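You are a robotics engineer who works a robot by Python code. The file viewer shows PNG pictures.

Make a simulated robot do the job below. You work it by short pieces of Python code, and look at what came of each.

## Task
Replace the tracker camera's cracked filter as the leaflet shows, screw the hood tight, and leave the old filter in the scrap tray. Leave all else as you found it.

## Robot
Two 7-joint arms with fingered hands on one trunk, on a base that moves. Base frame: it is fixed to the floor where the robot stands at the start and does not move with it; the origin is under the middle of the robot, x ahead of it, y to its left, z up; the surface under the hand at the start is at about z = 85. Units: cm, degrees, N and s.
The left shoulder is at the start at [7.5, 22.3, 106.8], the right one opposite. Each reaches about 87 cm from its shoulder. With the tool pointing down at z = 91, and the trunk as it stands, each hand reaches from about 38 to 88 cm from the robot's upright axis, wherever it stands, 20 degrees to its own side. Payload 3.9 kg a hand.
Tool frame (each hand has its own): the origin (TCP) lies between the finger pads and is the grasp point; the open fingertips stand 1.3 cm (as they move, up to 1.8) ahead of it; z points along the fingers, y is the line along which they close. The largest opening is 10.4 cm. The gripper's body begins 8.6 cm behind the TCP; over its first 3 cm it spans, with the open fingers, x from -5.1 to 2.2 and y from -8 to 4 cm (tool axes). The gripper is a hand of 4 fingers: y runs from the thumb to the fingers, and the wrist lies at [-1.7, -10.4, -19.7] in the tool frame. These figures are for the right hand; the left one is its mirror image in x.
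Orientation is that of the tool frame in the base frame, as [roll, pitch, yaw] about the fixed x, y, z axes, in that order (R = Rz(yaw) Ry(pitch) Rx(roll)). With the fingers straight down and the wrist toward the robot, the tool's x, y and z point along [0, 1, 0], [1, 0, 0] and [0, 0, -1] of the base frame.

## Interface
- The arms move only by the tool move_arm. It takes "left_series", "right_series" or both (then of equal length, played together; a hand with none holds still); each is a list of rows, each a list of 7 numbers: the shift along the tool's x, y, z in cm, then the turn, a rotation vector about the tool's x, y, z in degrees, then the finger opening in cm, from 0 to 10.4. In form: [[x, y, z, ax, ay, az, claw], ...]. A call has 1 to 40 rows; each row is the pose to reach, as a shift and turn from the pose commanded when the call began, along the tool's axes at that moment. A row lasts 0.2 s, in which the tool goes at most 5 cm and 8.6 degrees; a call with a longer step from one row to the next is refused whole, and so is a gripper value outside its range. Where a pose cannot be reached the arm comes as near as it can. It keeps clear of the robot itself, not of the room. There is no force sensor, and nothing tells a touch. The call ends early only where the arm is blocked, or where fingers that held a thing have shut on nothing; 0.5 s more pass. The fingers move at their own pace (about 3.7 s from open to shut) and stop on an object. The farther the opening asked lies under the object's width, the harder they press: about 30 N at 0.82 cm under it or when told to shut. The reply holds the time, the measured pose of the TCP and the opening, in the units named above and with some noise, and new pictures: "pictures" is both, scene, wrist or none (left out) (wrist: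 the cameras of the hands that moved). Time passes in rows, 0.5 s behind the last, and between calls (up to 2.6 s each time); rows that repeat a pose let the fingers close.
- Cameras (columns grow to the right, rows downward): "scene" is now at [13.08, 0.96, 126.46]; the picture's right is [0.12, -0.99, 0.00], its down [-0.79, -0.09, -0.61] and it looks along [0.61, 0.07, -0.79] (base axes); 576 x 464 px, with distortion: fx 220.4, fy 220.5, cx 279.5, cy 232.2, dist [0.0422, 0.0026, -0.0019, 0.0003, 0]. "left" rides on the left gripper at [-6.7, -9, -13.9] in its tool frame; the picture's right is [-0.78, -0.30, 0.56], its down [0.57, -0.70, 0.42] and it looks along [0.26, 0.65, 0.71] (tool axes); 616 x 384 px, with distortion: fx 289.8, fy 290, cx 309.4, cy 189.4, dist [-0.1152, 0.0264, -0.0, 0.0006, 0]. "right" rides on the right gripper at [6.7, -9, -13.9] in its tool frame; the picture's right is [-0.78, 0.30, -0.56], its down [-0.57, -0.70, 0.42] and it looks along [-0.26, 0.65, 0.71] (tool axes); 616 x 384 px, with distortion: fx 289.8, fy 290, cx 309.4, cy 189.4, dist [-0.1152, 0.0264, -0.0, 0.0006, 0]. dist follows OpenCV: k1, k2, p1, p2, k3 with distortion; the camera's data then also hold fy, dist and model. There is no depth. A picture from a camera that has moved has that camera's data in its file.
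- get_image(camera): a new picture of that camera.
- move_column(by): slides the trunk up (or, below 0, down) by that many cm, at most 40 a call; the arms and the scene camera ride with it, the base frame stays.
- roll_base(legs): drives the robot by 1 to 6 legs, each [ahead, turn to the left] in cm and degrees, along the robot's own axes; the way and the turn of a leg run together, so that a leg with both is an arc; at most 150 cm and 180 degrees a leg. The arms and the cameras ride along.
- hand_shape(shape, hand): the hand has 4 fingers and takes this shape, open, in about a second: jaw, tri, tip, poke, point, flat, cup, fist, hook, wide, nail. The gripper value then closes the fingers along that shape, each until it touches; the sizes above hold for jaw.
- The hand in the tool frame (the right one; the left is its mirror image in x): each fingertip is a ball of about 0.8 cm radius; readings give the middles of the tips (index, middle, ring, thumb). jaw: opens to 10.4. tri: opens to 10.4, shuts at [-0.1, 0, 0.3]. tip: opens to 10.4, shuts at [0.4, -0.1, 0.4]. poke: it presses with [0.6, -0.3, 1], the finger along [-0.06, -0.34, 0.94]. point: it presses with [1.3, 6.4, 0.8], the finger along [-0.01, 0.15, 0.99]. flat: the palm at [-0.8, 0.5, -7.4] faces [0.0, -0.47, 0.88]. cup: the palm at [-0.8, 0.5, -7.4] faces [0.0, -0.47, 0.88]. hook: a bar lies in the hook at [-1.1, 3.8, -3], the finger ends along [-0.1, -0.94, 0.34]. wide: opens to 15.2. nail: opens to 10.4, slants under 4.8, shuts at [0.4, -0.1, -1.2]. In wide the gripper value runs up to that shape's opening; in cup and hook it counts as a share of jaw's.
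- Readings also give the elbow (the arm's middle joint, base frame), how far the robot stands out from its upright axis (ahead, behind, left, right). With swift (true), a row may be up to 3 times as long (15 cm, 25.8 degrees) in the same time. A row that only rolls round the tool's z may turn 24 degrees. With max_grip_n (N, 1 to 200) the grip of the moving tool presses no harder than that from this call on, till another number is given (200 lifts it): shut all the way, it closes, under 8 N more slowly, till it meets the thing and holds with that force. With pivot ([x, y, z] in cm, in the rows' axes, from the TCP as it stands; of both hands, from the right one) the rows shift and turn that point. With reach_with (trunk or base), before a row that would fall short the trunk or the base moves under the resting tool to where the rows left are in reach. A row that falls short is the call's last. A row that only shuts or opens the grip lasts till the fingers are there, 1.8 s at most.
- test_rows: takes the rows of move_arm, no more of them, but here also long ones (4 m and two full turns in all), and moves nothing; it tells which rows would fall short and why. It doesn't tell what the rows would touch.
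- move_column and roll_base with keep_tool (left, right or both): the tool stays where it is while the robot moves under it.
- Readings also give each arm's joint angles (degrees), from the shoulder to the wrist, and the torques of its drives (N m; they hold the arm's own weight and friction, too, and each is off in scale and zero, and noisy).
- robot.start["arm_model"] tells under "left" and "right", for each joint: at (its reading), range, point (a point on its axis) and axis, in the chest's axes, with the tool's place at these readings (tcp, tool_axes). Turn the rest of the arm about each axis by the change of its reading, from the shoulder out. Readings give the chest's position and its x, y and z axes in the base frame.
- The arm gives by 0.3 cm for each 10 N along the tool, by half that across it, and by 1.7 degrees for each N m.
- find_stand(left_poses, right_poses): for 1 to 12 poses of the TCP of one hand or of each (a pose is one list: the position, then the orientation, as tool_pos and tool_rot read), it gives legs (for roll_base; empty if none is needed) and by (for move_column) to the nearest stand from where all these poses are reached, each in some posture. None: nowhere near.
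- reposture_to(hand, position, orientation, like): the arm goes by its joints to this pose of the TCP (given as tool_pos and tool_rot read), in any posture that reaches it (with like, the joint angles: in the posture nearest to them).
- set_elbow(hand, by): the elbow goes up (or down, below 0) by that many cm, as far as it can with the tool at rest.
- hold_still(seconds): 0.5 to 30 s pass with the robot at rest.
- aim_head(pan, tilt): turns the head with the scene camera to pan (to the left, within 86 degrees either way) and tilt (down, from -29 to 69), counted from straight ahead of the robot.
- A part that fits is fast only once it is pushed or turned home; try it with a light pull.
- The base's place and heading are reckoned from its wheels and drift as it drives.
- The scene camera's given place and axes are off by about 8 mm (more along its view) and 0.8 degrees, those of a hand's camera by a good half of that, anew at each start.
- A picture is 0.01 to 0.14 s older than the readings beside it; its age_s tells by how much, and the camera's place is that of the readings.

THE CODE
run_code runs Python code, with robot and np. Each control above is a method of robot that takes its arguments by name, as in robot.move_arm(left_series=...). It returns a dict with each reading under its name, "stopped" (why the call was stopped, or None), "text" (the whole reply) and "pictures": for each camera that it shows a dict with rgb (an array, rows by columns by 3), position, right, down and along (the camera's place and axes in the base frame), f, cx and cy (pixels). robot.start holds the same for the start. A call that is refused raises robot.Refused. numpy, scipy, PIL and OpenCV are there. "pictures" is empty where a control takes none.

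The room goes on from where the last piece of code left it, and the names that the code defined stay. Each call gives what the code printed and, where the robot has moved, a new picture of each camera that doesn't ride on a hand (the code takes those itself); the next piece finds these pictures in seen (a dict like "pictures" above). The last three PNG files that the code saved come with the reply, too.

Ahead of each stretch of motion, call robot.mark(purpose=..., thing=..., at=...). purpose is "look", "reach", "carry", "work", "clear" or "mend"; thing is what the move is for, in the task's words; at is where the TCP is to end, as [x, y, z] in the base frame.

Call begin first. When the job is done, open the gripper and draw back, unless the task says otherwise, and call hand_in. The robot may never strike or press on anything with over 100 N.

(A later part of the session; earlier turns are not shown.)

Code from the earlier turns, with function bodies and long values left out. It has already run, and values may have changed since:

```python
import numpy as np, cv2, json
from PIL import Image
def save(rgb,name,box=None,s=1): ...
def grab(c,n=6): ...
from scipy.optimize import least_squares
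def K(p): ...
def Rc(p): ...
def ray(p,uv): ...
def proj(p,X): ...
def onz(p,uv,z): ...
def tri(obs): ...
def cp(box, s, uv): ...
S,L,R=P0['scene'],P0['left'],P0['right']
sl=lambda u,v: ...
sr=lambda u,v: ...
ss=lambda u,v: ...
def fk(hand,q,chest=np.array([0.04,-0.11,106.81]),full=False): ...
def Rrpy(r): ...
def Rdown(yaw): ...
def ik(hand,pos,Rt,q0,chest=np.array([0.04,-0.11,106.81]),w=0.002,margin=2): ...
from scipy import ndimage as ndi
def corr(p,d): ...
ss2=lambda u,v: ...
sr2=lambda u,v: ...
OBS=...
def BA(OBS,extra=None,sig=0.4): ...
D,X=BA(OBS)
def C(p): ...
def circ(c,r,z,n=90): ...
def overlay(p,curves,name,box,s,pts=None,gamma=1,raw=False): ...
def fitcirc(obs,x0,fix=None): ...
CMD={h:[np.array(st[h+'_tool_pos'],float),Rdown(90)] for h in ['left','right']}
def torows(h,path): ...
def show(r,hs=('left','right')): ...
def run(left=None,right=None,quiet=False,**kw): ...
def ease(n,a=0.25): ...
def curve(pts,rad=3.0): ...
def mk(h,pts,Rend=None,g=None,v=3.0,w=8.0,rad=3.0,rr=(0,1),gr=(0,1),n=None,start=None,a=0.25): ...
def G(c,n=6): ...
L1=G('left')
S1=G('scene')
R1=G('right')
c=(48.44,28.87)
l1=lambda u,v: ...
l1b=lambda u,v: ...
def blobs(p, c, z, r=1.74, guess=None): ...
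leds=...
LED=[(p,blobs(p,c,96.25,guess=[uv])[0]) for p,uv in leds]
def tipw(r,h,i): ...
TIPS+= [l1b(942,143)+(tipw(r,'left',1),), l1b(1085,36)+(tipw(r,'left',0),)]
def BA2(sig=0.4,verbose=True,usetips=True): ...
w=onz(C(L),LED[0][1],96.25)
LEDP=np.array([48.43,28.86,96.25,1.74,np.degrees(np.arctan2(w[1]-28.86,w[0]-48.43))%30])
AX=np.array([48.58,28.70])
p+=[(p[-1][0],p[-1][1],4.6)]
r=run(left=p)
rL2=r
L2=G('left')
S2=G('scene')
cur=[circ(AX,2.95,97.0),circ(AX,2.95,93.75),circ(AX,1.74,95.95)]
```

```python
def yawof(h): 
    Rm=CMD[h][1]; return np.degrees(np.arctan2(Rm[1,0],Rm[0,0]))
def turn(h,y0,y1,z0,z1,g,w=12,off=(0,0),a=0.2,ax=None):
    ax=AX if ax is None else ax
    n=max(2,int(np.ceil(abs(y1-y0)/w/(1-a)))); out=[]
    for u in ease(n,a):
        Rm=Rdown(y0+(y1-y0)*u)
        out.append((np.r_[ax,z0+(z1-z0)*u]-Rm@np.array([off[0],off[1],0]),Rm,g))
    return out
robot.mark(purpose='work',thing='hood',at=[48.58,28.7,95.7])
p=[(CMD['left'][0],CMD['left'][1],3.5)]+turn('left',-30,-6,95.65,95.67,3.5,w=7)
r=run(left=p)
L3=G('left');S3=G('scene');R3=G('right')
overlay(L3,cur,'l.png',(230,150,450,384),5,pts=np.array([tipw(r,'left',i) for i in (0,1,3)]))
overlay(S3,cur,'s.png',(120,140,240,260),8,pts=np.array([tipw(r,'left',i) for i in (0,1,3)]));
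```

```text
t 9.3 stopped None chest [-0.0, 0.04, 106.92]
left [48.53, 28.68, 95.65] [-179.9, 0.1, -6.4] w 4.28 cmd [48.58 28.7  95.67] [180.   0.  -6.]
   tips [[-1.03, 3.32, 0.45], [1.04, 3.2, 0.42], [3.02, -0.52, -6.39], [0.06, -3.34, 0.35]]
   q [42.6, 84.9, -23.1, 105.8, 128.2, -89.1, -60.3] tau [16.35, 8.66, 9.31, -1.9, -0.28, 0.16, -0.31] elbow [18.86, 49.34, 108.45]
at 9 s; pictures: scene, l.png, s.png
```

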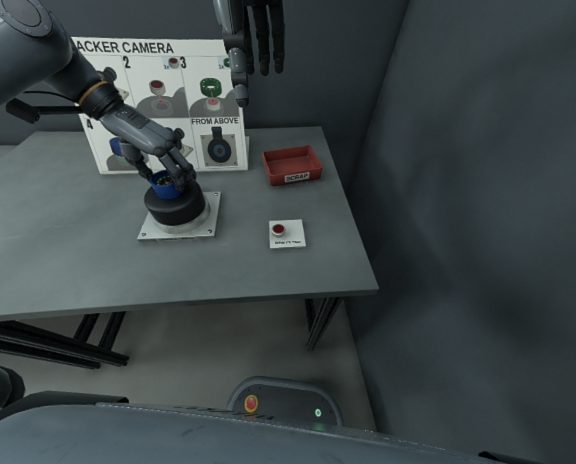

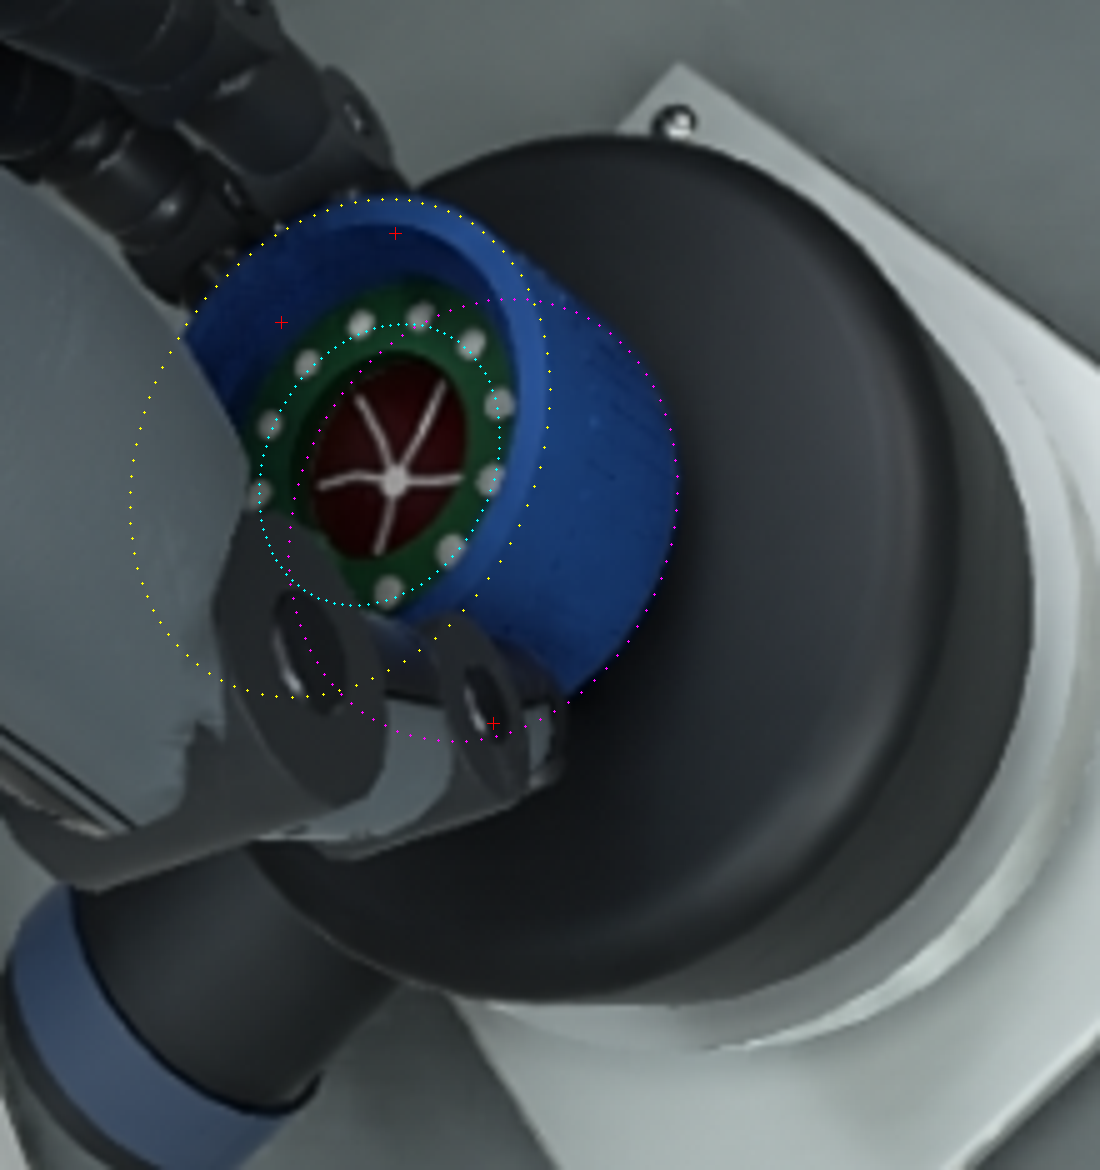

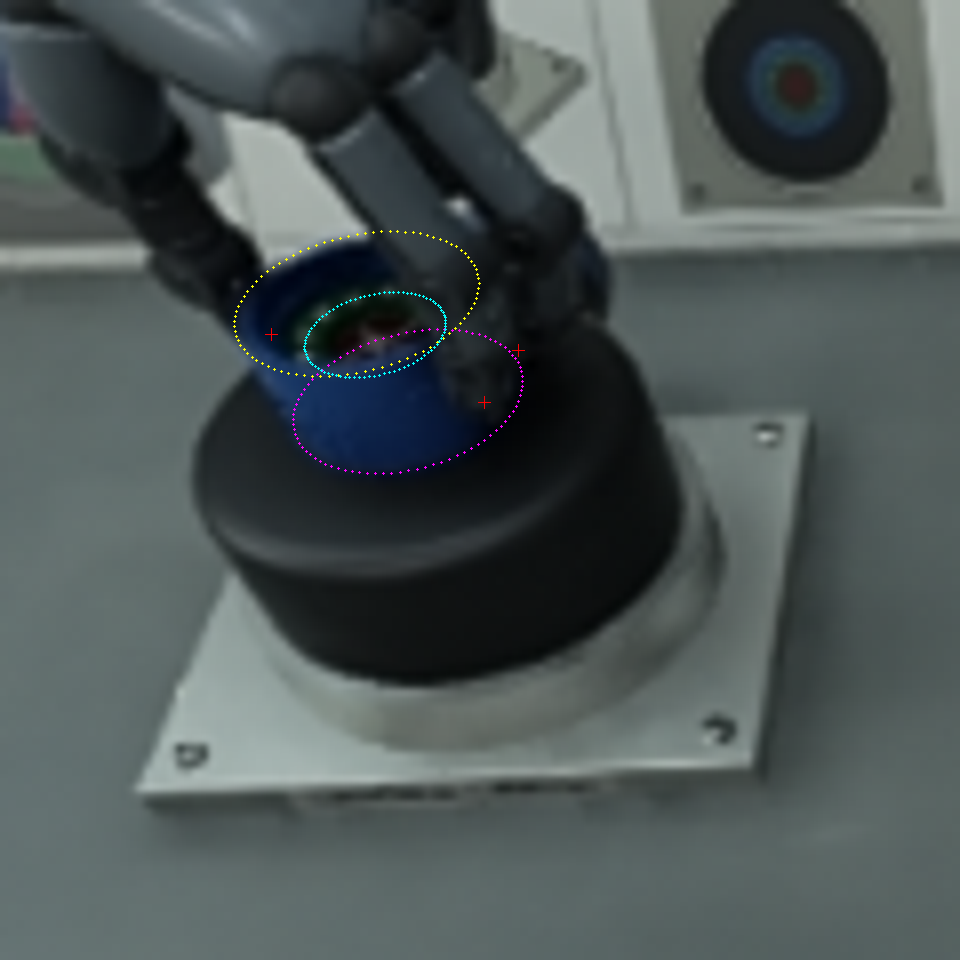

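```python
def enh(p,box,s,ch=2,sg=3,k=12):
    a=np.asarray(p['rgb'],float)[...,ch]; b=ndi.gaussian_filter(a,sg); d=(a-b)/(b+10)*100
    im=Image.fromarray((128+k*d).clip(0,255).astype(np.uint8)).crop(box); return np.array(im.resize((im.width*s,im.height*s),Image.BICUBIC))
r=run(left=turn('left',-6,150,95.67,95.85,3.5,w=14)); rL4=r
L4=G('left');S4=G('scene');R4=G('right')
overlay(L4,cur,'l.png',(230,150,450,384),5,pts=np.array([tipw(r,'left',i) for i in (0,1,3)]))
overlay(S4,cur,'s.png',(120,140,240,260),8,pts=np.array([tipw(r,'left',i) for i in (0,1,3)]));
Image.fromarray(np.hstack([enh(p,(300,180,375,300),6) for p in (L2,L3,L4)])).save('e.png')
```

```text
t 12.5 stopped None chest [0.05, 0.07, 106.74]
left [48.48, 28.63, 95.73] [180.0, -0.3, 149.9] w 4.22 cmd [48.58 28.7  95.85] [180.   0. 150.]
   tips [[-0.92, 3.12, 0.4], [1.04, 3.2, 0.42], [3.02, -0.52, -6.39], [0.09, -3.44, 0.33]]
   q [-26.1, 138.8, 34.7, 132.0, 90.6, -78.7, 123.2] tau [13.51, 3.81, 7.16, -9.26, -3.35, -0.85, -0.12] elbow [15.5, 40.87, 127.04]
at 12 s; pictures: scene, l.png, s.png, e.png
```

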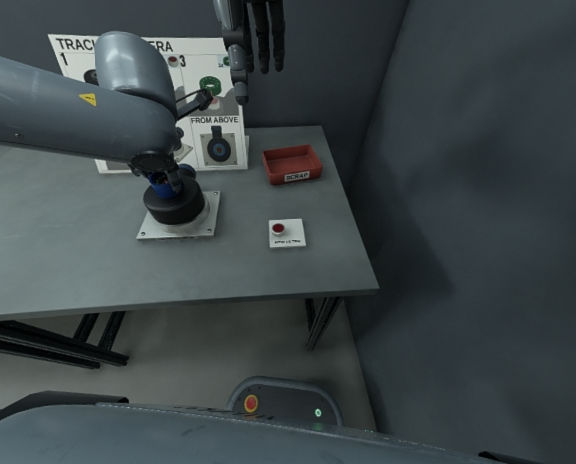

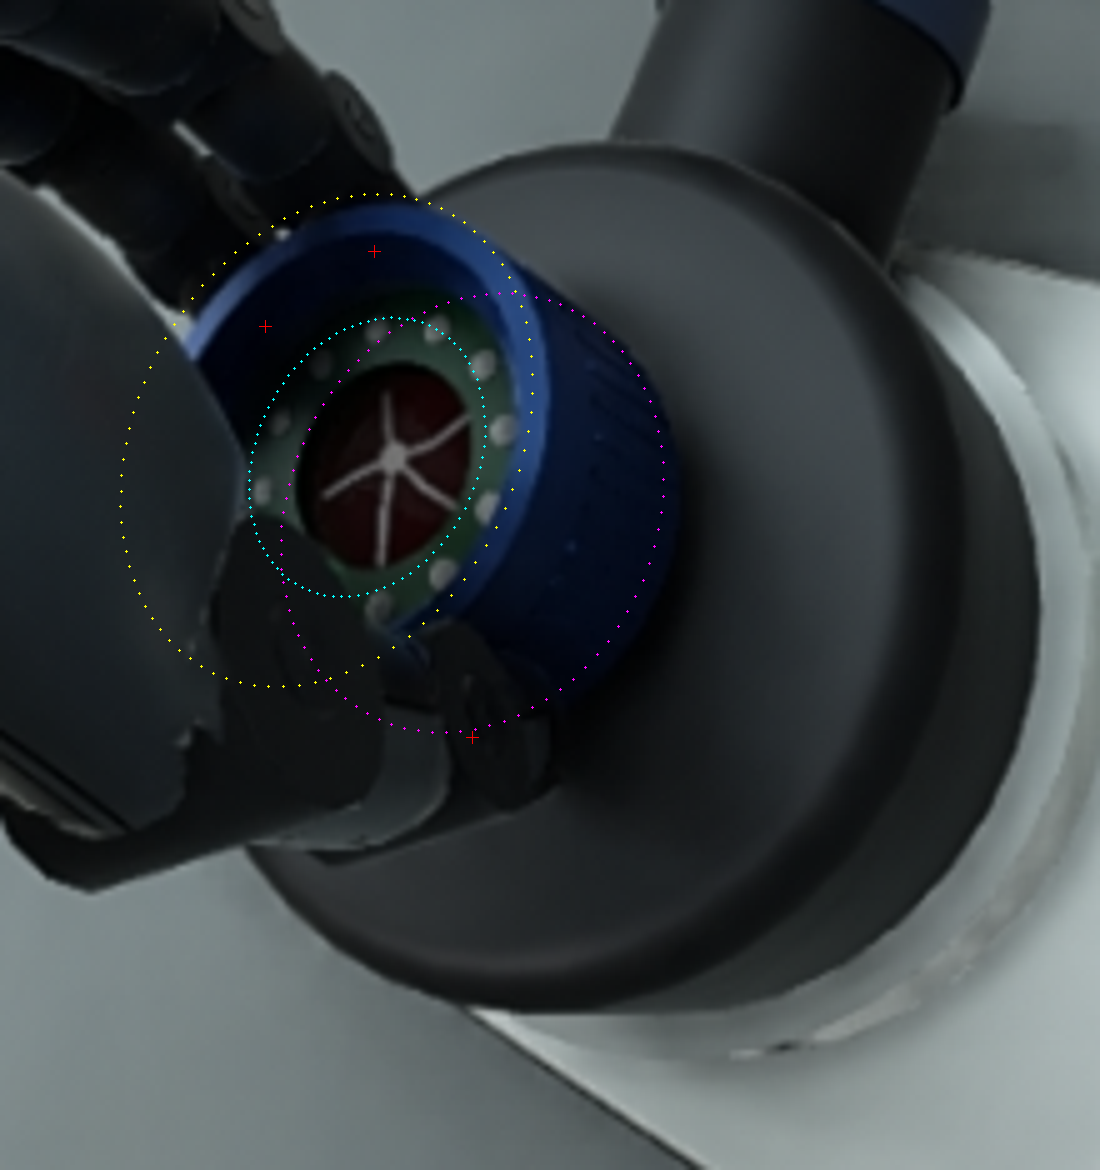

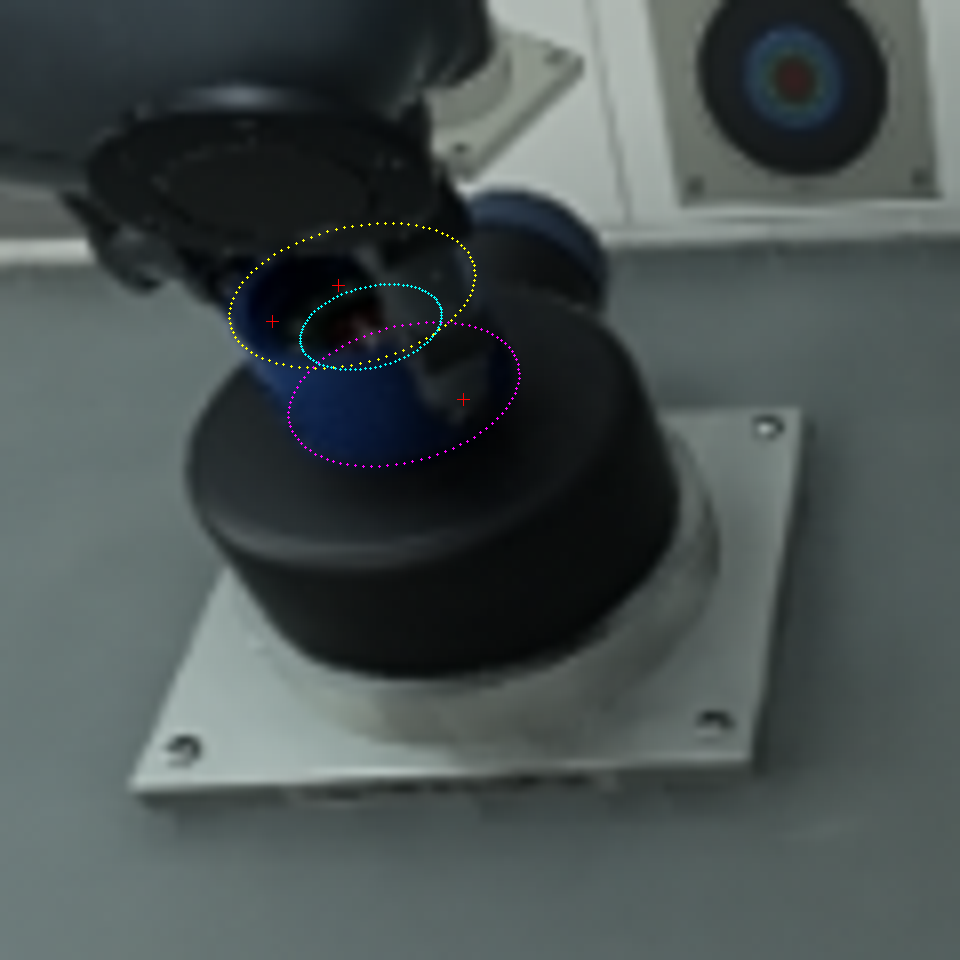

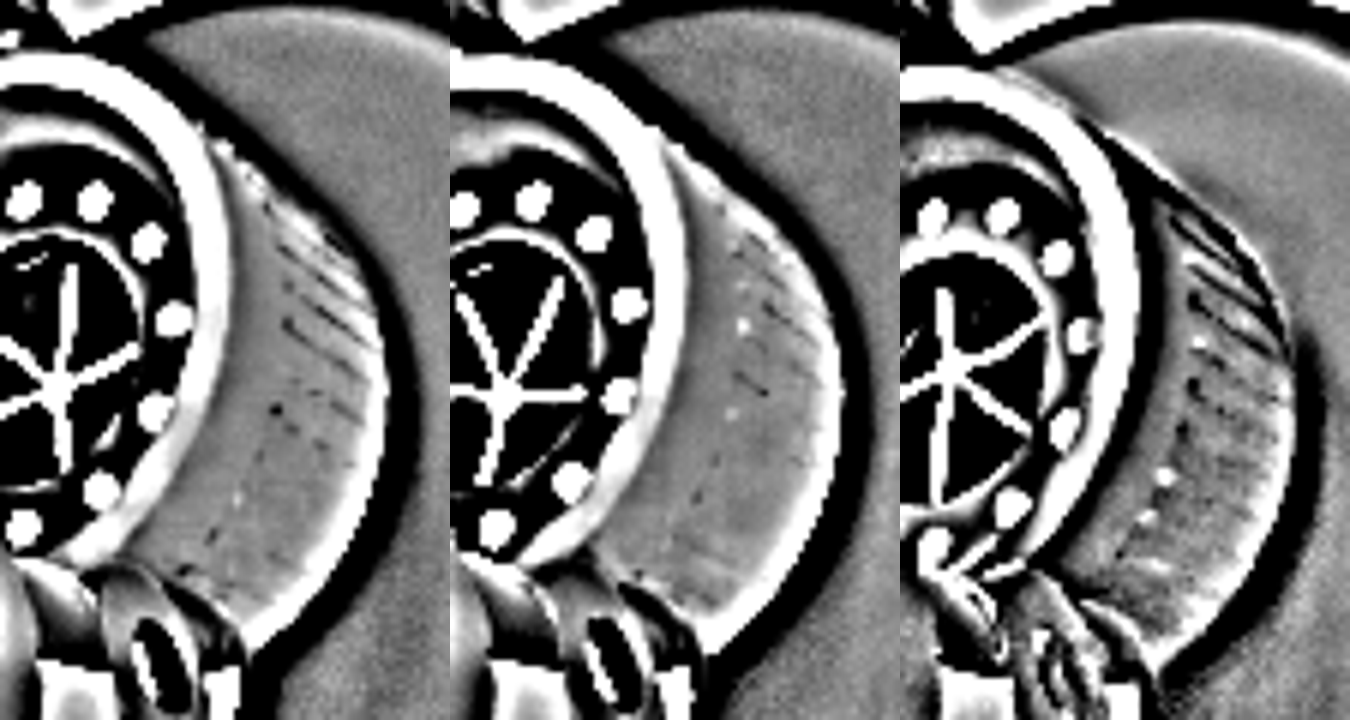

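```python
def edges(p,q,curve3,feat,sign,half=4,thr=3):
    # subpixel edges along normals of a projected curve; sign: +1 feature rises outward
    uv=proj(q,curve3); cen=uv.mean(0)
    tn=np.gradient(uv,axis=0); nrm=np.c_[tn[:,1],-tn[:,0]]; nrm/=np.linalg.norm(nrm,axis=1)[:,None]
    if np.mean(np.sum(nrm*(uv-cen),1))<0: nrm=-nrm
    s=np.arange(-half,half+.01,0.25); out=[]
    for u,nv in zip(uv,nrm):
        pts=u+s[:,None]*nv
        if pts.min()<1 or pts[:,0].max()>feat.shape[1]-2 or pts[:,1].max()>feat.shape[0]-2: continue
        v=ndi.map_coordinates(feat,[pts[:,1],pts[:,0]],order=1); g=ndi.gaussian_filter1d(v,2.5,order=1)*4
        g=g*sign if sign else abs(g)
        i=np.argmax(g)
        if 1<i<len(s)-2 and g[i]>thr:
            d=(g[i-1]-g[i+1])/(2*(g[i-1]-2*g[i]+g[i+1])); out.append(u+(s[i]+d*.25)*nv)
    return np.array(out)
def arc(c,r,z,a0,a1,n=60):
    t=np.radians(np.linspace(a0,a1,n)); return np.c_[c[0]+r*np.cos(t),c[1]+r*np.sin(t),np.full(n,z)]
def findleds(p,c=None,z=95.95):
    c=AX if c is None else c
    a=np.asarray(p['rgb'],float); q=C(p); dist=np.linalg.norm(np.array(q['position'])-[c[0],c[1],z]); sg=0.11*p['f']/dist
    w=np.log(a[...,0]+15); lg=-ndi.gaussian_laplace(w,sg)*sg*sg
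    mx=(lg==ndi.maximum_filter(lg,int(sg*3)|1))&(lg>0.15); yy,xx=np.nonzero(mx); uv=np.c_[xx,yy].astype(float)
    W=onz(q,uv,z); d=np.hypot(W[:,0]-c[0],W[:,1]-c[1]); uv=uv[abs(d-1.74)<0.4]
    return np.array(blobs(p,c,z,guess=uv))
def ledfit(p,uv,c=None,z=95.95):
    c=AX if c is None else c
    W=onz(C(p),uv,z)[:,:2]; best=None
    for ph in range(0,30,5):
        def f(x):
            t=np.radians(x[2]+30*np.arange(12)); P=np.c_[x[0]+1.745*np.cos(t),x[1]+1.745*np.sin(t)]
            d=W[:,None]-P[None]; return d[np.arange(len(W)),np.argmin((d**2).sum(2),1)].ravel()
        s=least_squares(f,[c[0],c[1],ph],loss='cauchy',f_scale=0.1); s=least_squares(f,s.x,loss='cauchy',f_scale=0.02)
        if best is None or s.cost<best.cost: best=s
    return best.x,np.hypot(*best.fun.reshape(-1,2).T)
def cfit(W,c0,r0,fixr=False,fs=0.03):
    f=lambda x: np.r_[np.hypot(W[:,0]-x[0],W[:,1]-x[1])-(r0 if fixr else x[2]),(x[2]-r0)*1e-3]
    s=least_squares(f,[c0[0],c0[1],r0],loss='soft_l1',f_scale=fs); s=least_squares(f,s.x,loss='cauchy',f_scale=fs)
    return s.x,np.median(abs(s.fun))
def hoodz(p,z0=97.0,dbg=None,rin=None):
    uv=findleds(p); x,res=ledfit(p,uv); q=C(p)
    a=np.asarray(p['rgb'],float); feat=np.log(a[...,2]+10)*50
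    az=np.degrees(np.arctan2(q['position'][1]-x[1],q['position'][0]-x[0]))
    E=edges(p,q,arc(x,2.52,z0,az+20,az+190,80),feat,+1,half=3.5)
    def f(v):
        W=onz(q,E,v[0]); return np.hypot(W[:,0]-x[0],W[:,1]-x[1])-v[1]
    s=least_squares(f,[z0,2.52],loss='cauchy',f_scale=0.03)
    print('LED centre',x.round(3),'n',(res<0.06).sum(),'rim z,r',s.x.round(3),'n',len(E),'res',np.median(abs(s.fun)).round(3))
    if dbg: overlay(p,[onz(q,E,97),arc(x,s.x[1],s.x[0],0,360)],dbg,(230,150,400,320),6,pts=onz(q,uv,96))
    return uv[res<0.05]
U={}
for n,p in [('L1',L1),('L2',L2),('L3',L3),('L4',L4)]: U[n]=hoodz(p,dbg=n+'.png')
```

```text
LED centre [48.558 28.714  9.7  ] n 12 rim z,r [96.971  2.514] n 80 res 0.007
LED centre [48.702 28.677  9.468] n 8 rim z,r [96.967  2.511] n 64 res 0.009
LED centre [48.526 28.611  9.724] n 9 rim z,r [96.979  2.535] n 54 res 0.007
LED centre [48.554 28.455 11.228] n 6 rim z,r [96.927  2.565] n 75 res 0.015
at 12 s; pictures: L2.png, L3.png, L4.png
```

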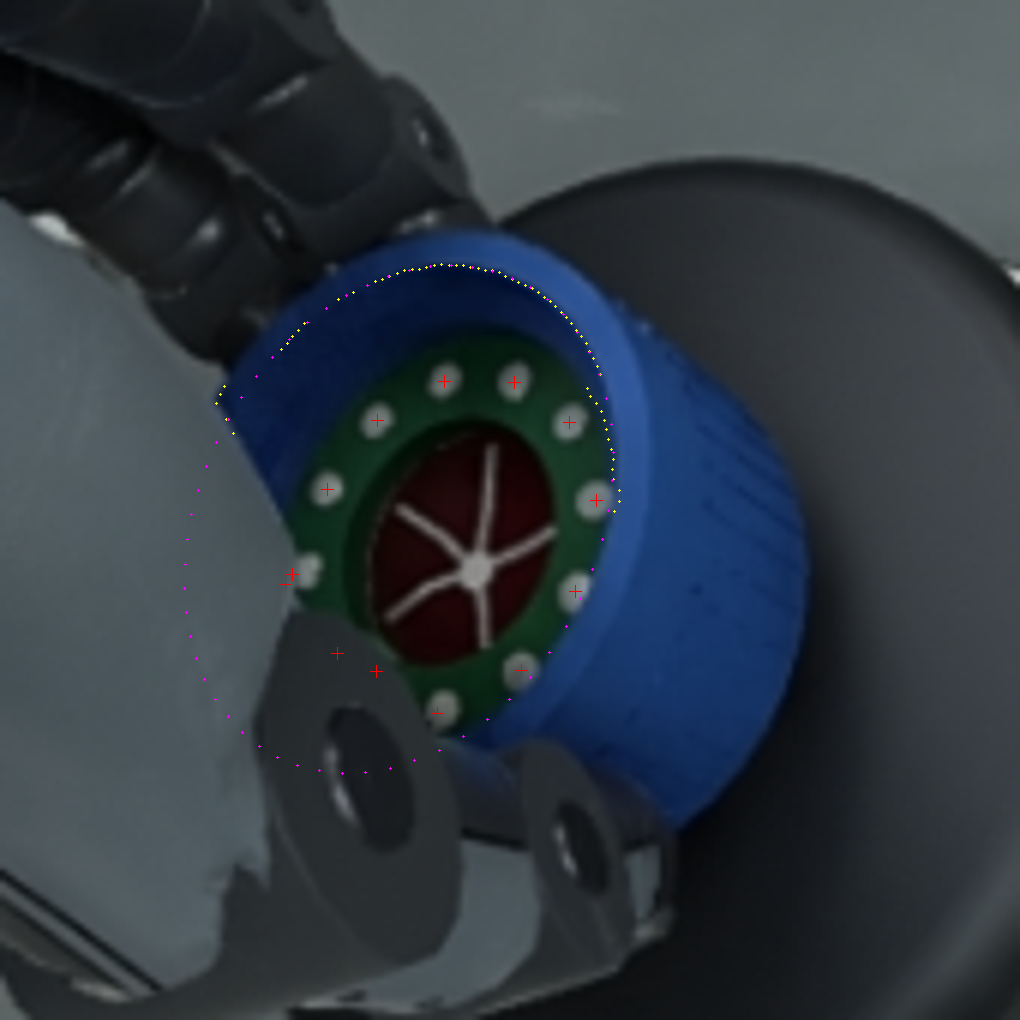

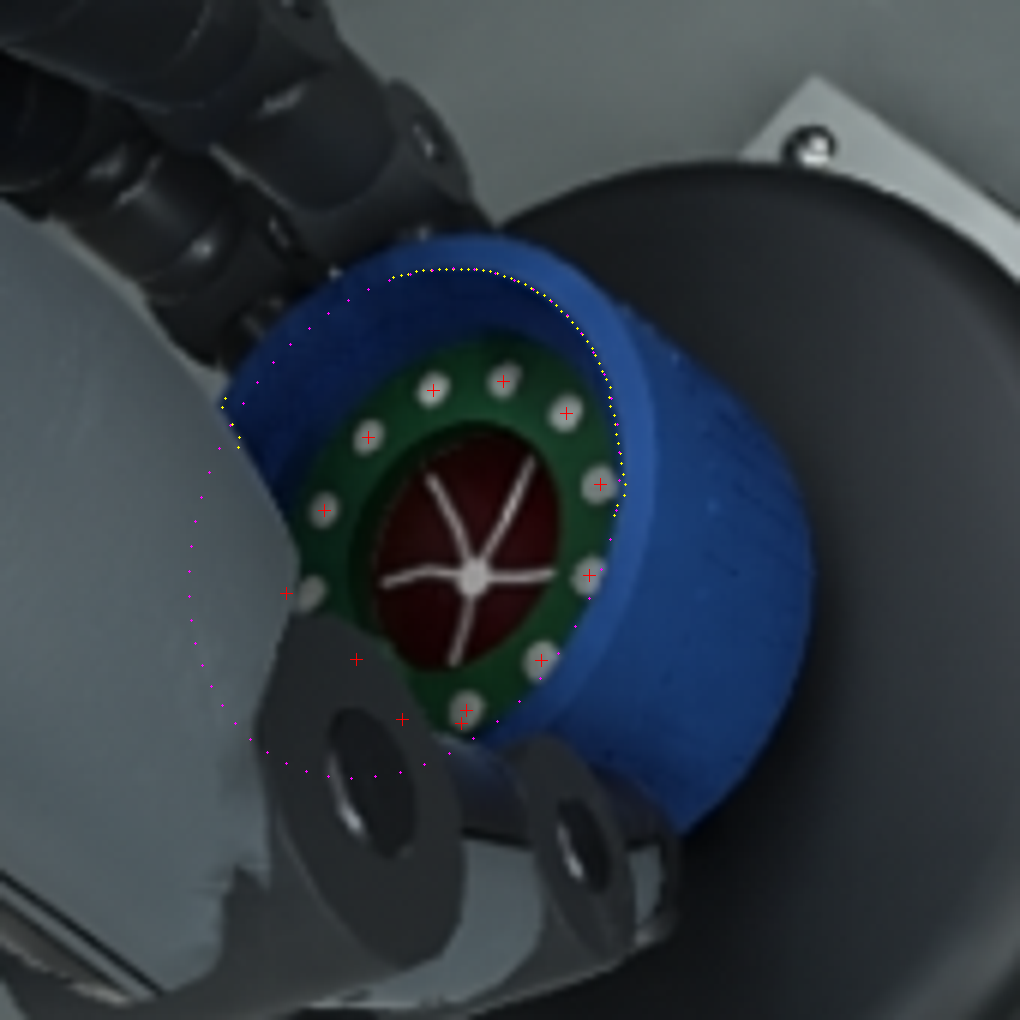

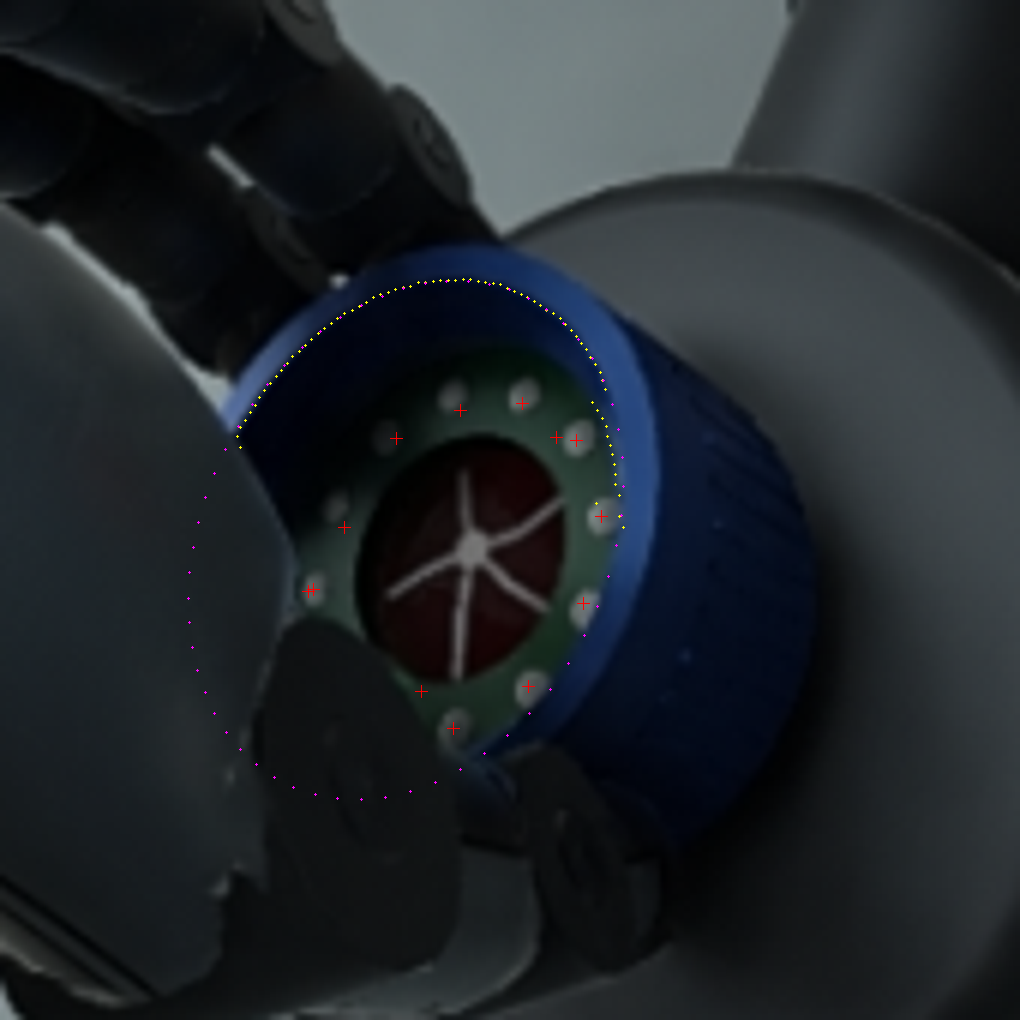

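```python
def hoodz2(p,z0=97.0,dbg=None,c0=None):
    q=C(p); a=np.asarray(p['rgb'],float)
    x=ledfit(p,findleds(p))[0] if c0 is None else c0
    az=np.degrees(np.arctan2(q['position'][1]-x[1],q['position'][0]-x[0]))
    fg=(a[...,1]-a[...,0])*2
    # near half of the bore is a clean occluding edge
    E0=edges(p,q,arc(x,1.27,95.9,az-100,az+100,60),a[...,1]*1.5,+1,half=3)
    xb,rb=cfit(onz(q,E0,95.9),x,1.27)
    feat=a[...,2]
    E=edges(p,q,arc(x,2.52,z0,az-40,az+170,80),feat-a[...,0],+1,half=3.5,thr=2)
    xr,rr=cfit(onz(q,E,z0),x,2.52)
    Eb=edges(p,q,arc(x,5.9,92.7,az+70,az+165,80),a.mean(2),+1,half=5)
    xo,ro=cfit(onz(q,Eb,92.7),x,5.9,True)
    u=np.array([np.cos(np.radians(az)),np.sin(np.radians(az))]); v=np.array([-u[1],u[0]])
    tn=np.hypot(*(q['position'][:2]-x[:2]))/(q['position'][2]-z0)
    print('bore',xb.round(3),round(rb,3),'rim',xr.round(3),round(rr,3),'body',xo.round(3),round(ro,3),'| rim z',round(z0-(xr[:2]-xb[:2])@u/tn,3),round(z0-(xr[:2]-xo[:2])@u/tn,3),'side',round((xr[:2]-xb[:2])@v,3))
    if dbg: overlay(p,[onz(q,e,97) for e in (E0,E,Eb)],dbg,(230,150,450,320),5)
for n,p in [('L1',L1),('L2',L2),('L3',L3),('L4',L4)]: hoodz2(p,dbg='d.png')
print(rL2['text'])
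```

```text
bore [48.569 28.725  1.266] 0.008 rim [48.519 28.734  2.484] 0.006 body [48.541 28.687  5.9  ] 0.012 | rim z 96.978 96.924 side 0.049
bore [48.695 28.673  1.266] 0.006 rim [48.689 28.724  2.498] 0.006 body [48.714 28.613  5.9  ] 0.011 | rim z 96.943 96.875 side 0.001
bore [48.527 28.601  1.281] 0.008 rim [48.515 28.628  2.533] 0.005 body [48.506 28.557  5.9  ] 0.014 | rim z 96.967 96.935 side -0.002
bore [48.612 28.386  1.264] 0.007 rim [48.6   28.406  2.525] 0.009 body [48.543 28.523  5.9  ] 0.01 | rim z 97.023 96.864 side -0.01
t: 7.6
left_tool_pos: [48.53, 28.71, 95.63]
left_tool_rot: [-180.0, 0.2, -29.7]
left_gripper_width: 4.6
left_shape: tri
left_fingertips: [[-1.03, 3.32, 0.45], [1.16, 3.11, 0.42], [3.07, -0.77, -6.04], [0.06, -3.34, 0.35]]
left_joint angles: [49.2, 74.8, -25.6, 98.3, 126.8, -106.4, -75.7]
left_joint torques: [16.9, 9.24, 8.4, 0.25, -0.49, 0.04, -0.34]
left_elbow: [22.96, 47.17, 106.49]
right_tool_pos: [50.23, 8.99, 113.84]
right_tool_rot: [180.0, 0.1, 90.1]
right_gripper_width: 10.37
right_shape: jaw
right_fingertips: [[1.29, 5.96, 0.36], [-1.11, 6.04, 0.39], [-3.5, 6.01, 0.02], [-0.05, -5.99, 0.09]]
right_joint angles: [113.6, 37.8, -62.7, 81.3, -99.9, 97.6, -113.3]
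right_joint torques: [14.81, 6.17, 7.95, -4.51, -0.05, -0.35, 0.06]
right_elbow: [34.0, -25.11, 124.09]
left joints allow a turn about the tool's z of: [100.0, -240.0]
trunk travel left (down, up): [-52.1, 41.9]
robot x, y, heading: [0.01, -0.0, 0.1]
stands out: [60.8, 23.5, 54.7, 32.1]
chest position: [-0.08, -0.03, 107.15]
chest axes: [[1.0, -0.0001, 0.0], [0.0001, 1.0, 0.0002], [0.0, -0.0002, 1.0]]
head pan, tilt: [6.6, 52.4]
at 12 s; pictures: d.png
```

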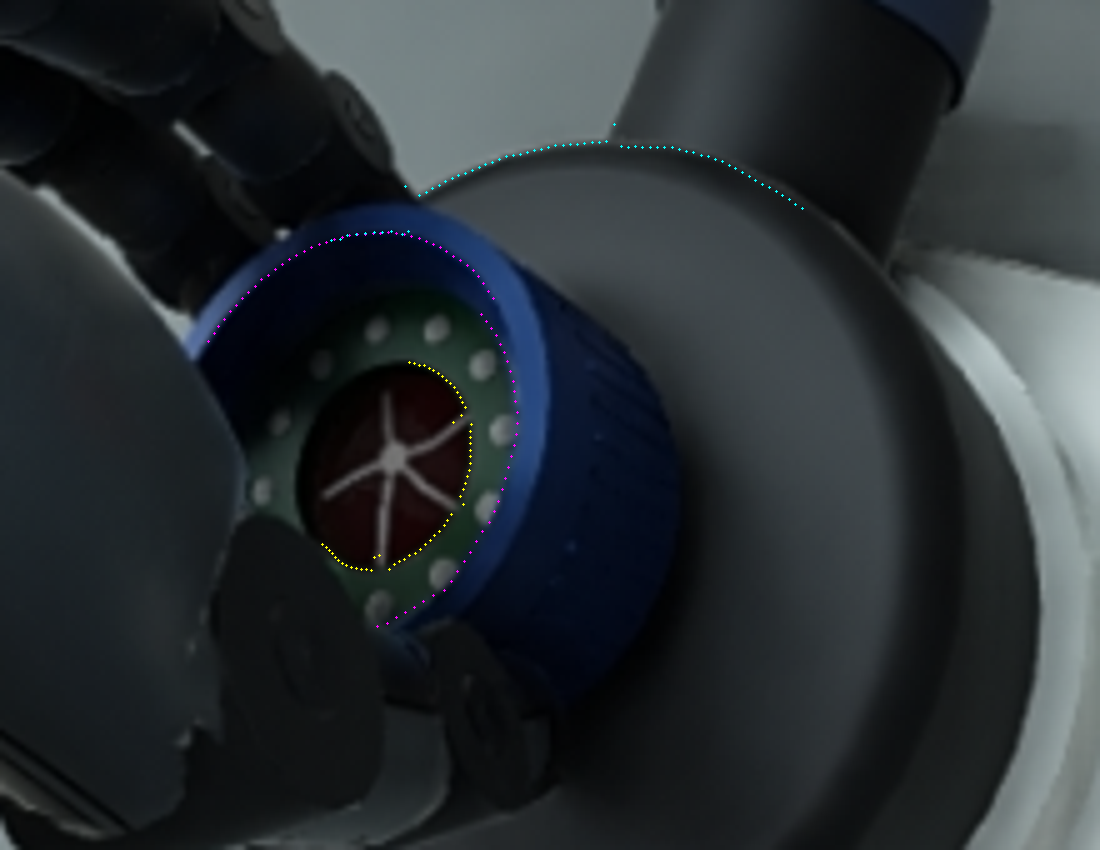

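```python
AX=np.array([48.54,28.62])
p=[(CMD['left'][0],CMD['left'][1],6.8)]
p+=turn('left',150,-60,95.85,95.72,6.8,w=21)
p+=[(p[-1][0],p[-1][1],3.5)]
p+=turn('left',-60,150,95.72,96.0,3.5,w=16)
print(len(p));print(robot.test_rows(left_series=torows('left',p))['text'])
r=run(left=p); rL5=r
L5=G('left');S5=G('scene');R5=G('right')
hoodz2(L5,dbg='d.png',c0=[48.6,28.42])
save(np.hstack([x['rgb'][140:260,0:100] for x in (R,R4,R5)]),'r.png',None,4)
```

```text
32
left hand would fall short: row 12, 13, 14, 15, 16, 17, 18, 19 (row 12: joint 1, 2, 6, 7 at its end (1 is at the shoulder); short by 0.1 cm and 103.0 degrees; another posture of the arm reaches the last pose; with reach_with the robot looks for a place from which the rows are in reach)
left fingertips at the last pose, as now bent (base frame): [[51.0, 30.9, 95.6], [49.1, 31.9, 95.6], [45.7, 29.7, 102.4], [46.7, 25.7, 95.7]]
t 21.1 stopped None chest [0.04, 0.01, 106.69]
left [48.61, 28.53, 95.79] [179.7, 0.3, 150.1] w 4.28 cmd [48.54 28.62 96.  ] [180.   0. 150.]
   tips [[-0.92, 3.12, 0.4], [1.08, 3.21, 0.41], [3.02, -0.52, -6.39], [0.03, -3.44, 0.28]]
   q [-44.2, 131.1, 53.3, 131.2, 83.5, -87.9, 123.2] tau [14.0, 1.8, 7.81, -8.42, -3.07, -1.6, -0.25] elbow [16.13, 43.89, 122.97]
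bore [48.637 28.484  1.279] 0.006 rim [48.631 28.585  2.563] 0.007 body [48.625 28.611  5.9  ] 0.014 | rim z 97.115 96.97 side 0.005
at 21 s; pictures: scene, d.png, r.png
```

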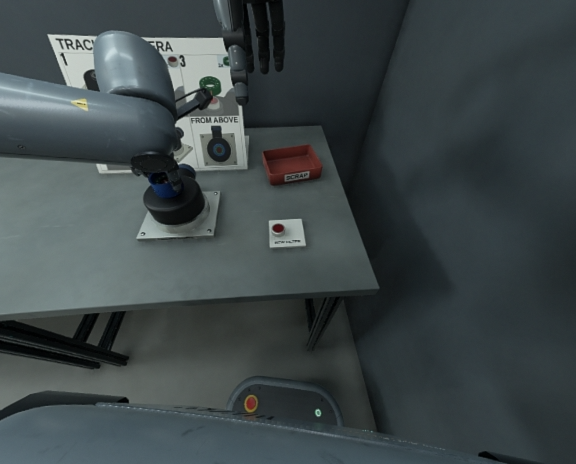

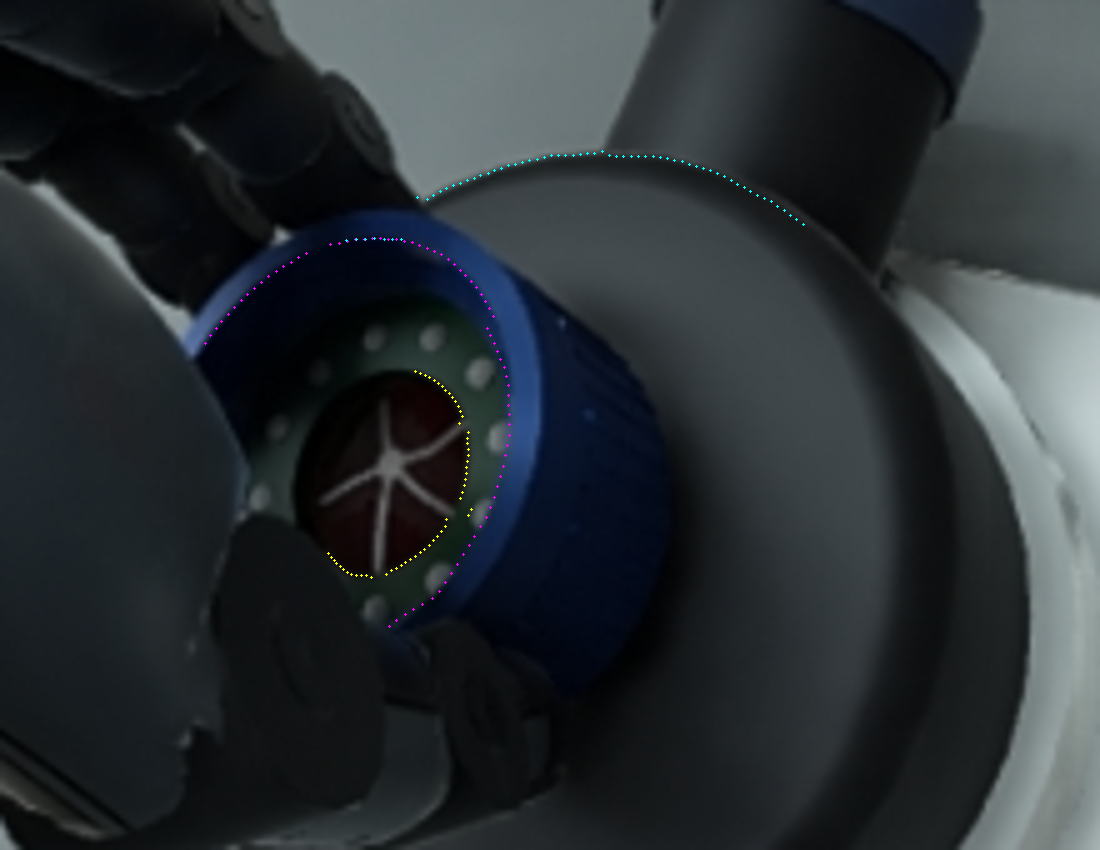

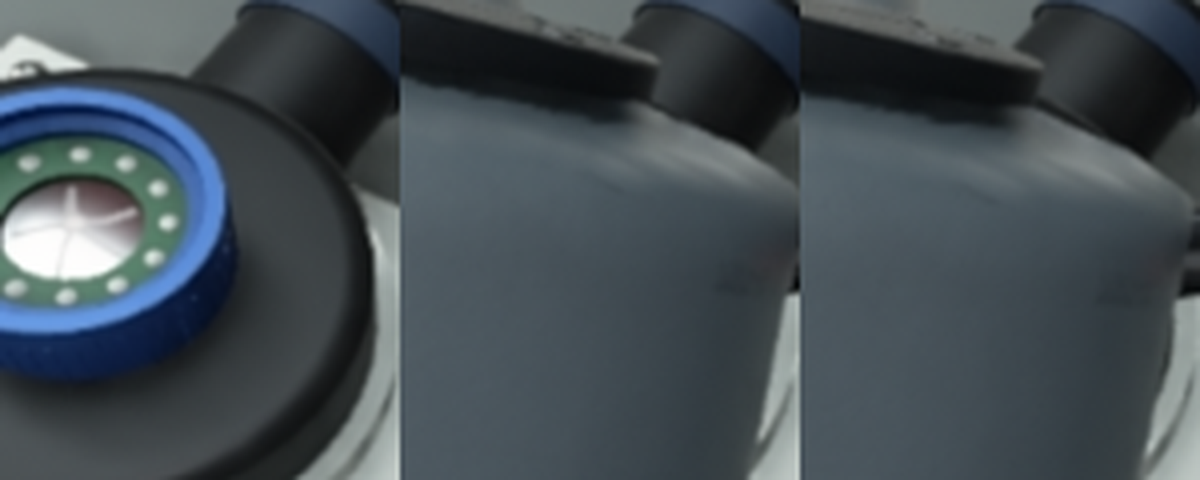

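```python
def test(**paths):
    a={}
    for h,v in paths.items():
        rows=np.array(torows(h,v)); prev=np.zeros(3)
        for row in rows:
            rv=row[3:6]; n=np.linalg.norm(rv)
            if n>1e-6:
                alt=rv-360*rv/n
                if np.linalg.norm(alt-prev)<np.linalg.norm(rv-prev): row[3:6]=alt
            prev=row[3:6].copy()
        a[h+'_series']=rows.tolist()
    t=robot.test_rows(**a); print(t['text']); return t['text'].startswith('every row')
def stroke(z0,z1,y0=-60,y1=150):
    p=[(CMD['left'][0],CMD['left'][1],6.8)]
    p+=turn('left',yawof('left'),y0,CMD['left'][0][2],z0,6.8,w=21)
    p+=[(p[-1][0],p[-1][1],3.5)]
    p+=turn('left',y0,y1,z0,z1,3.5,w=16)
    return p
AX=np.array([48.55,28.6])
p=stroke(95.8,96.15)
if test(left=p):
    r=run(left=p); rL6=r
    L6=G('left')
    hoodz2(L6,z0=97.2,dbg='d.png',c0=[48.6,28.45])
```

```text
every row is in reach
left fingertips at the last pose, as now bent (base frame): [[51.0, 30.9, 95.7], [49.2, 31.9, 95.7], [45.7, 29.7, 102.5], [46.8, 25.7, 95.8]]
t 29.6 stopped None chest [0.15, 0.02, 106.87]
left [48.7, 28.58, 95.91] [-179.8, 0.0, 150.2] w 4.24 cmd [48.55 28.6  96.15] [180.   0. 150.]
   tips [[-1.03, 3.08, 0.39], [1.11, 3.06, 0.38], [3.02, -0.52, -6.39], [0.11, -3.43, 0.35]]
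   q [-43.8, 131.4, 52.9, 130.9, 84.1, -87.7, 122.9] tau [13.38, 2.12, 7.85, -7.84, -2.86, -1.39, -0.2] elbow [16.65, 43.76, 123.29]
bore [48.696 28.43   1.27 ] 0.013 rim [48.686 28.446  2.546] 0.01 body [48.674 28.565  5.9  ] 0.009 | rim z 97.22 97.067 side -0.008
at 30 s; pictures: scene, d.png
```

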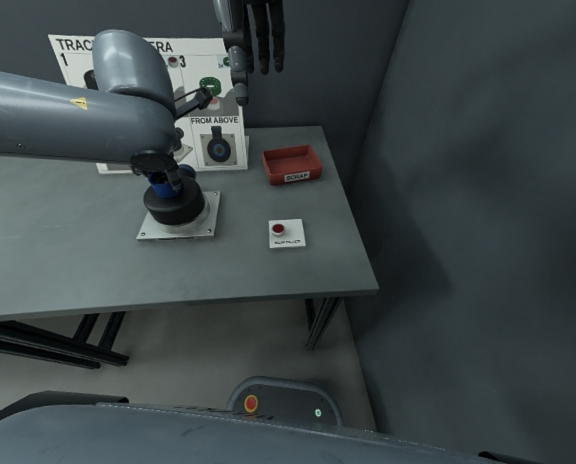

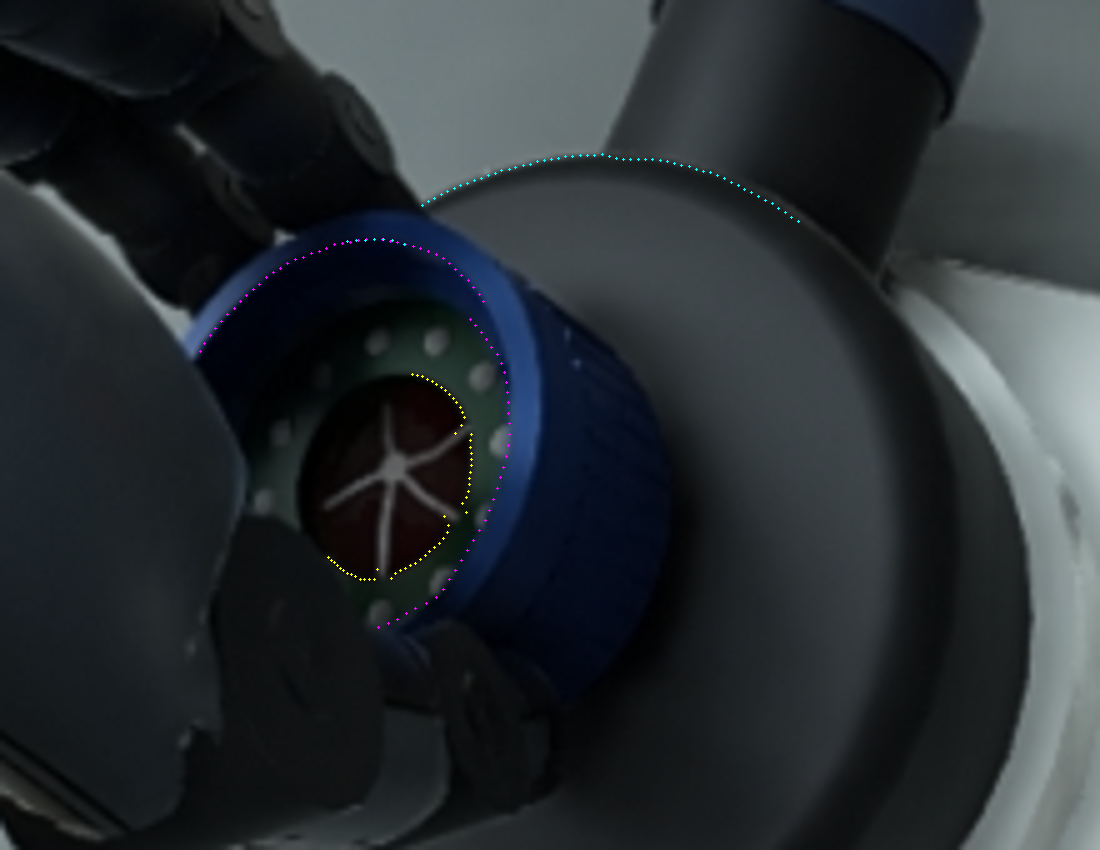

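```python
AX=np.array([48.58,28.6])
p=stroke(95.9,96.28)
r=run(left=p); rL7=r
L7=G('left')
hoodz2(L7,z0=97.35,dbg='d.png',c0=[48.65,28.45])
```

```text
t 38.2 stopped None chest [0.02, -0.06, 106.82]
left [48.52, 28.52, 96.05] [180.0, 0.0, 149.9] w 4.19 cmd [48.58 28.6  96.28] [180.   0. 150.]
   tips [[-1.05, 3.18, 0.39], [1.11, 3.06, 0.38], [3.05, -0.42, -6.32], [0.0, -3.29, 0.32]]
   q [-43.9, 131.1, 53.4, 131.0, 83.9, -88.0, 122.6] tau [15.51, 2.26, 8.15, -8.69, -3.92, -1.01, -0.07] elbow [16.39, 43.92, 123.07]
bore [48.574 28.458  1.272] 0.006 rim [48.584 28.409  2.515] 0.008 body [48.532 28.583  5.9  ] 0.009 | rim z 97.295 97.151 side 0.006
at 38 s; pictures: scene, d.png
```

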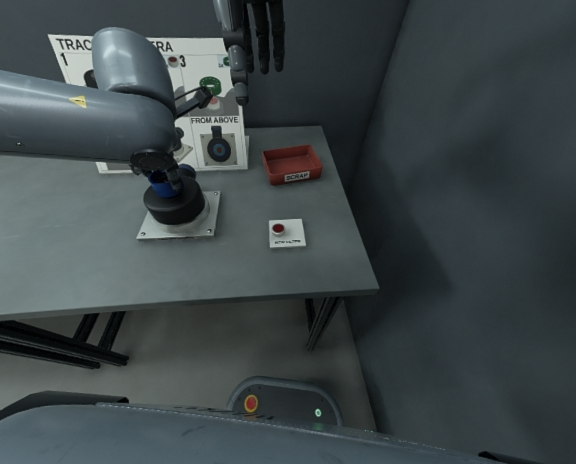

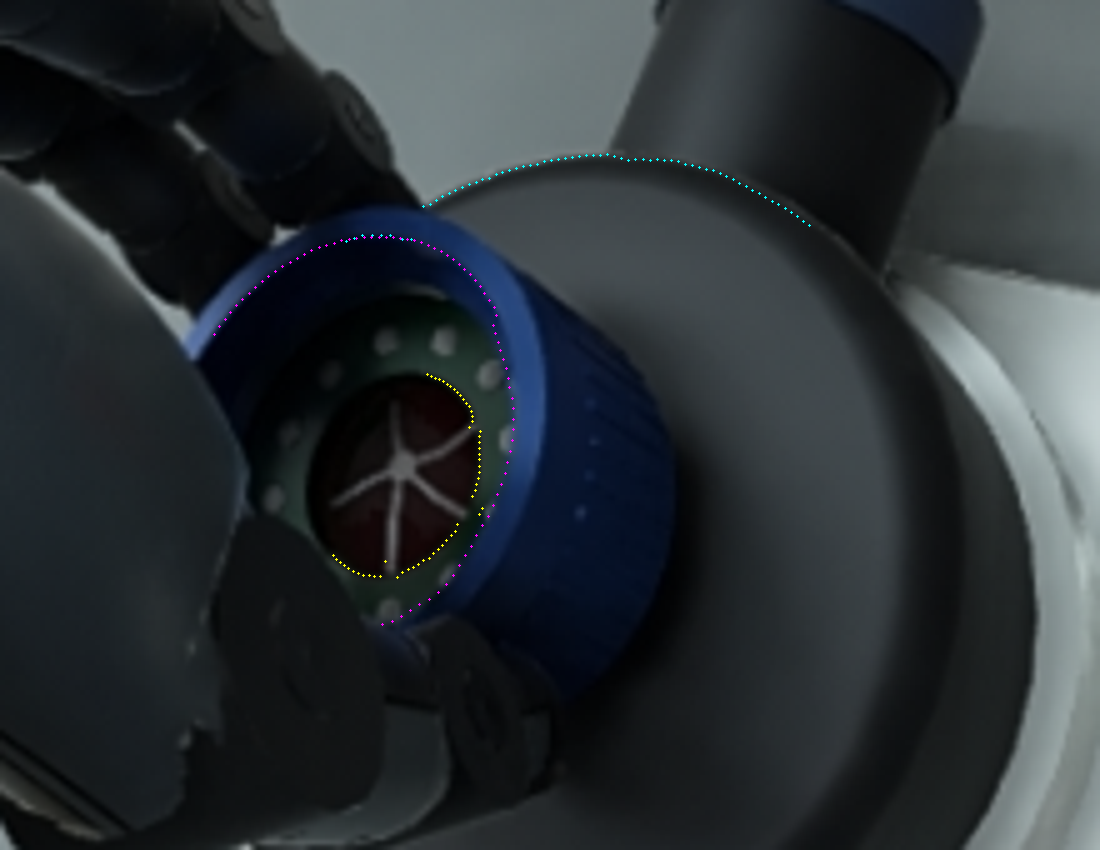

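```python
p=stroke(96.0,96.42)
r=run(left=p); rL8=r
L8=G('left')
hoodz2(L8,z0=97.45,dbg='d.png',c0=[48.62,28.45])
```

```text
t 46.7 stopped None chest [0.07, 0.06, 106.87]
left [48.7, 28.55, 96.19] [-179.6, 0.2, 149.8] w 4.26 cmd [48.58 28.6  96.42] [180.   0. 150.]
   tips [[-1.05, 3.18, 0.39], [1.14, 3.2, 0.36], [3.05, -0.42, -6.32], [0.09, -3.31, 0.34]]
   q [-44.0, 131.1, 53.6, 130.8, 84.3, -87.8, 122.4] tau [14.95, 1.78, 8.7, -9.35, -4.02, -1.47, -0.14] elbow [16.6, 43.75, 123.3]
bore [48.601 28.396  1.278] 0.005 rim [48.616 28.336  2.517] 0.008 body [48.555 28.536  5.9  ] 0.01 | rim z 97.382 97.221 side 0.008
at 47 s; pictures: scene, d.png
```

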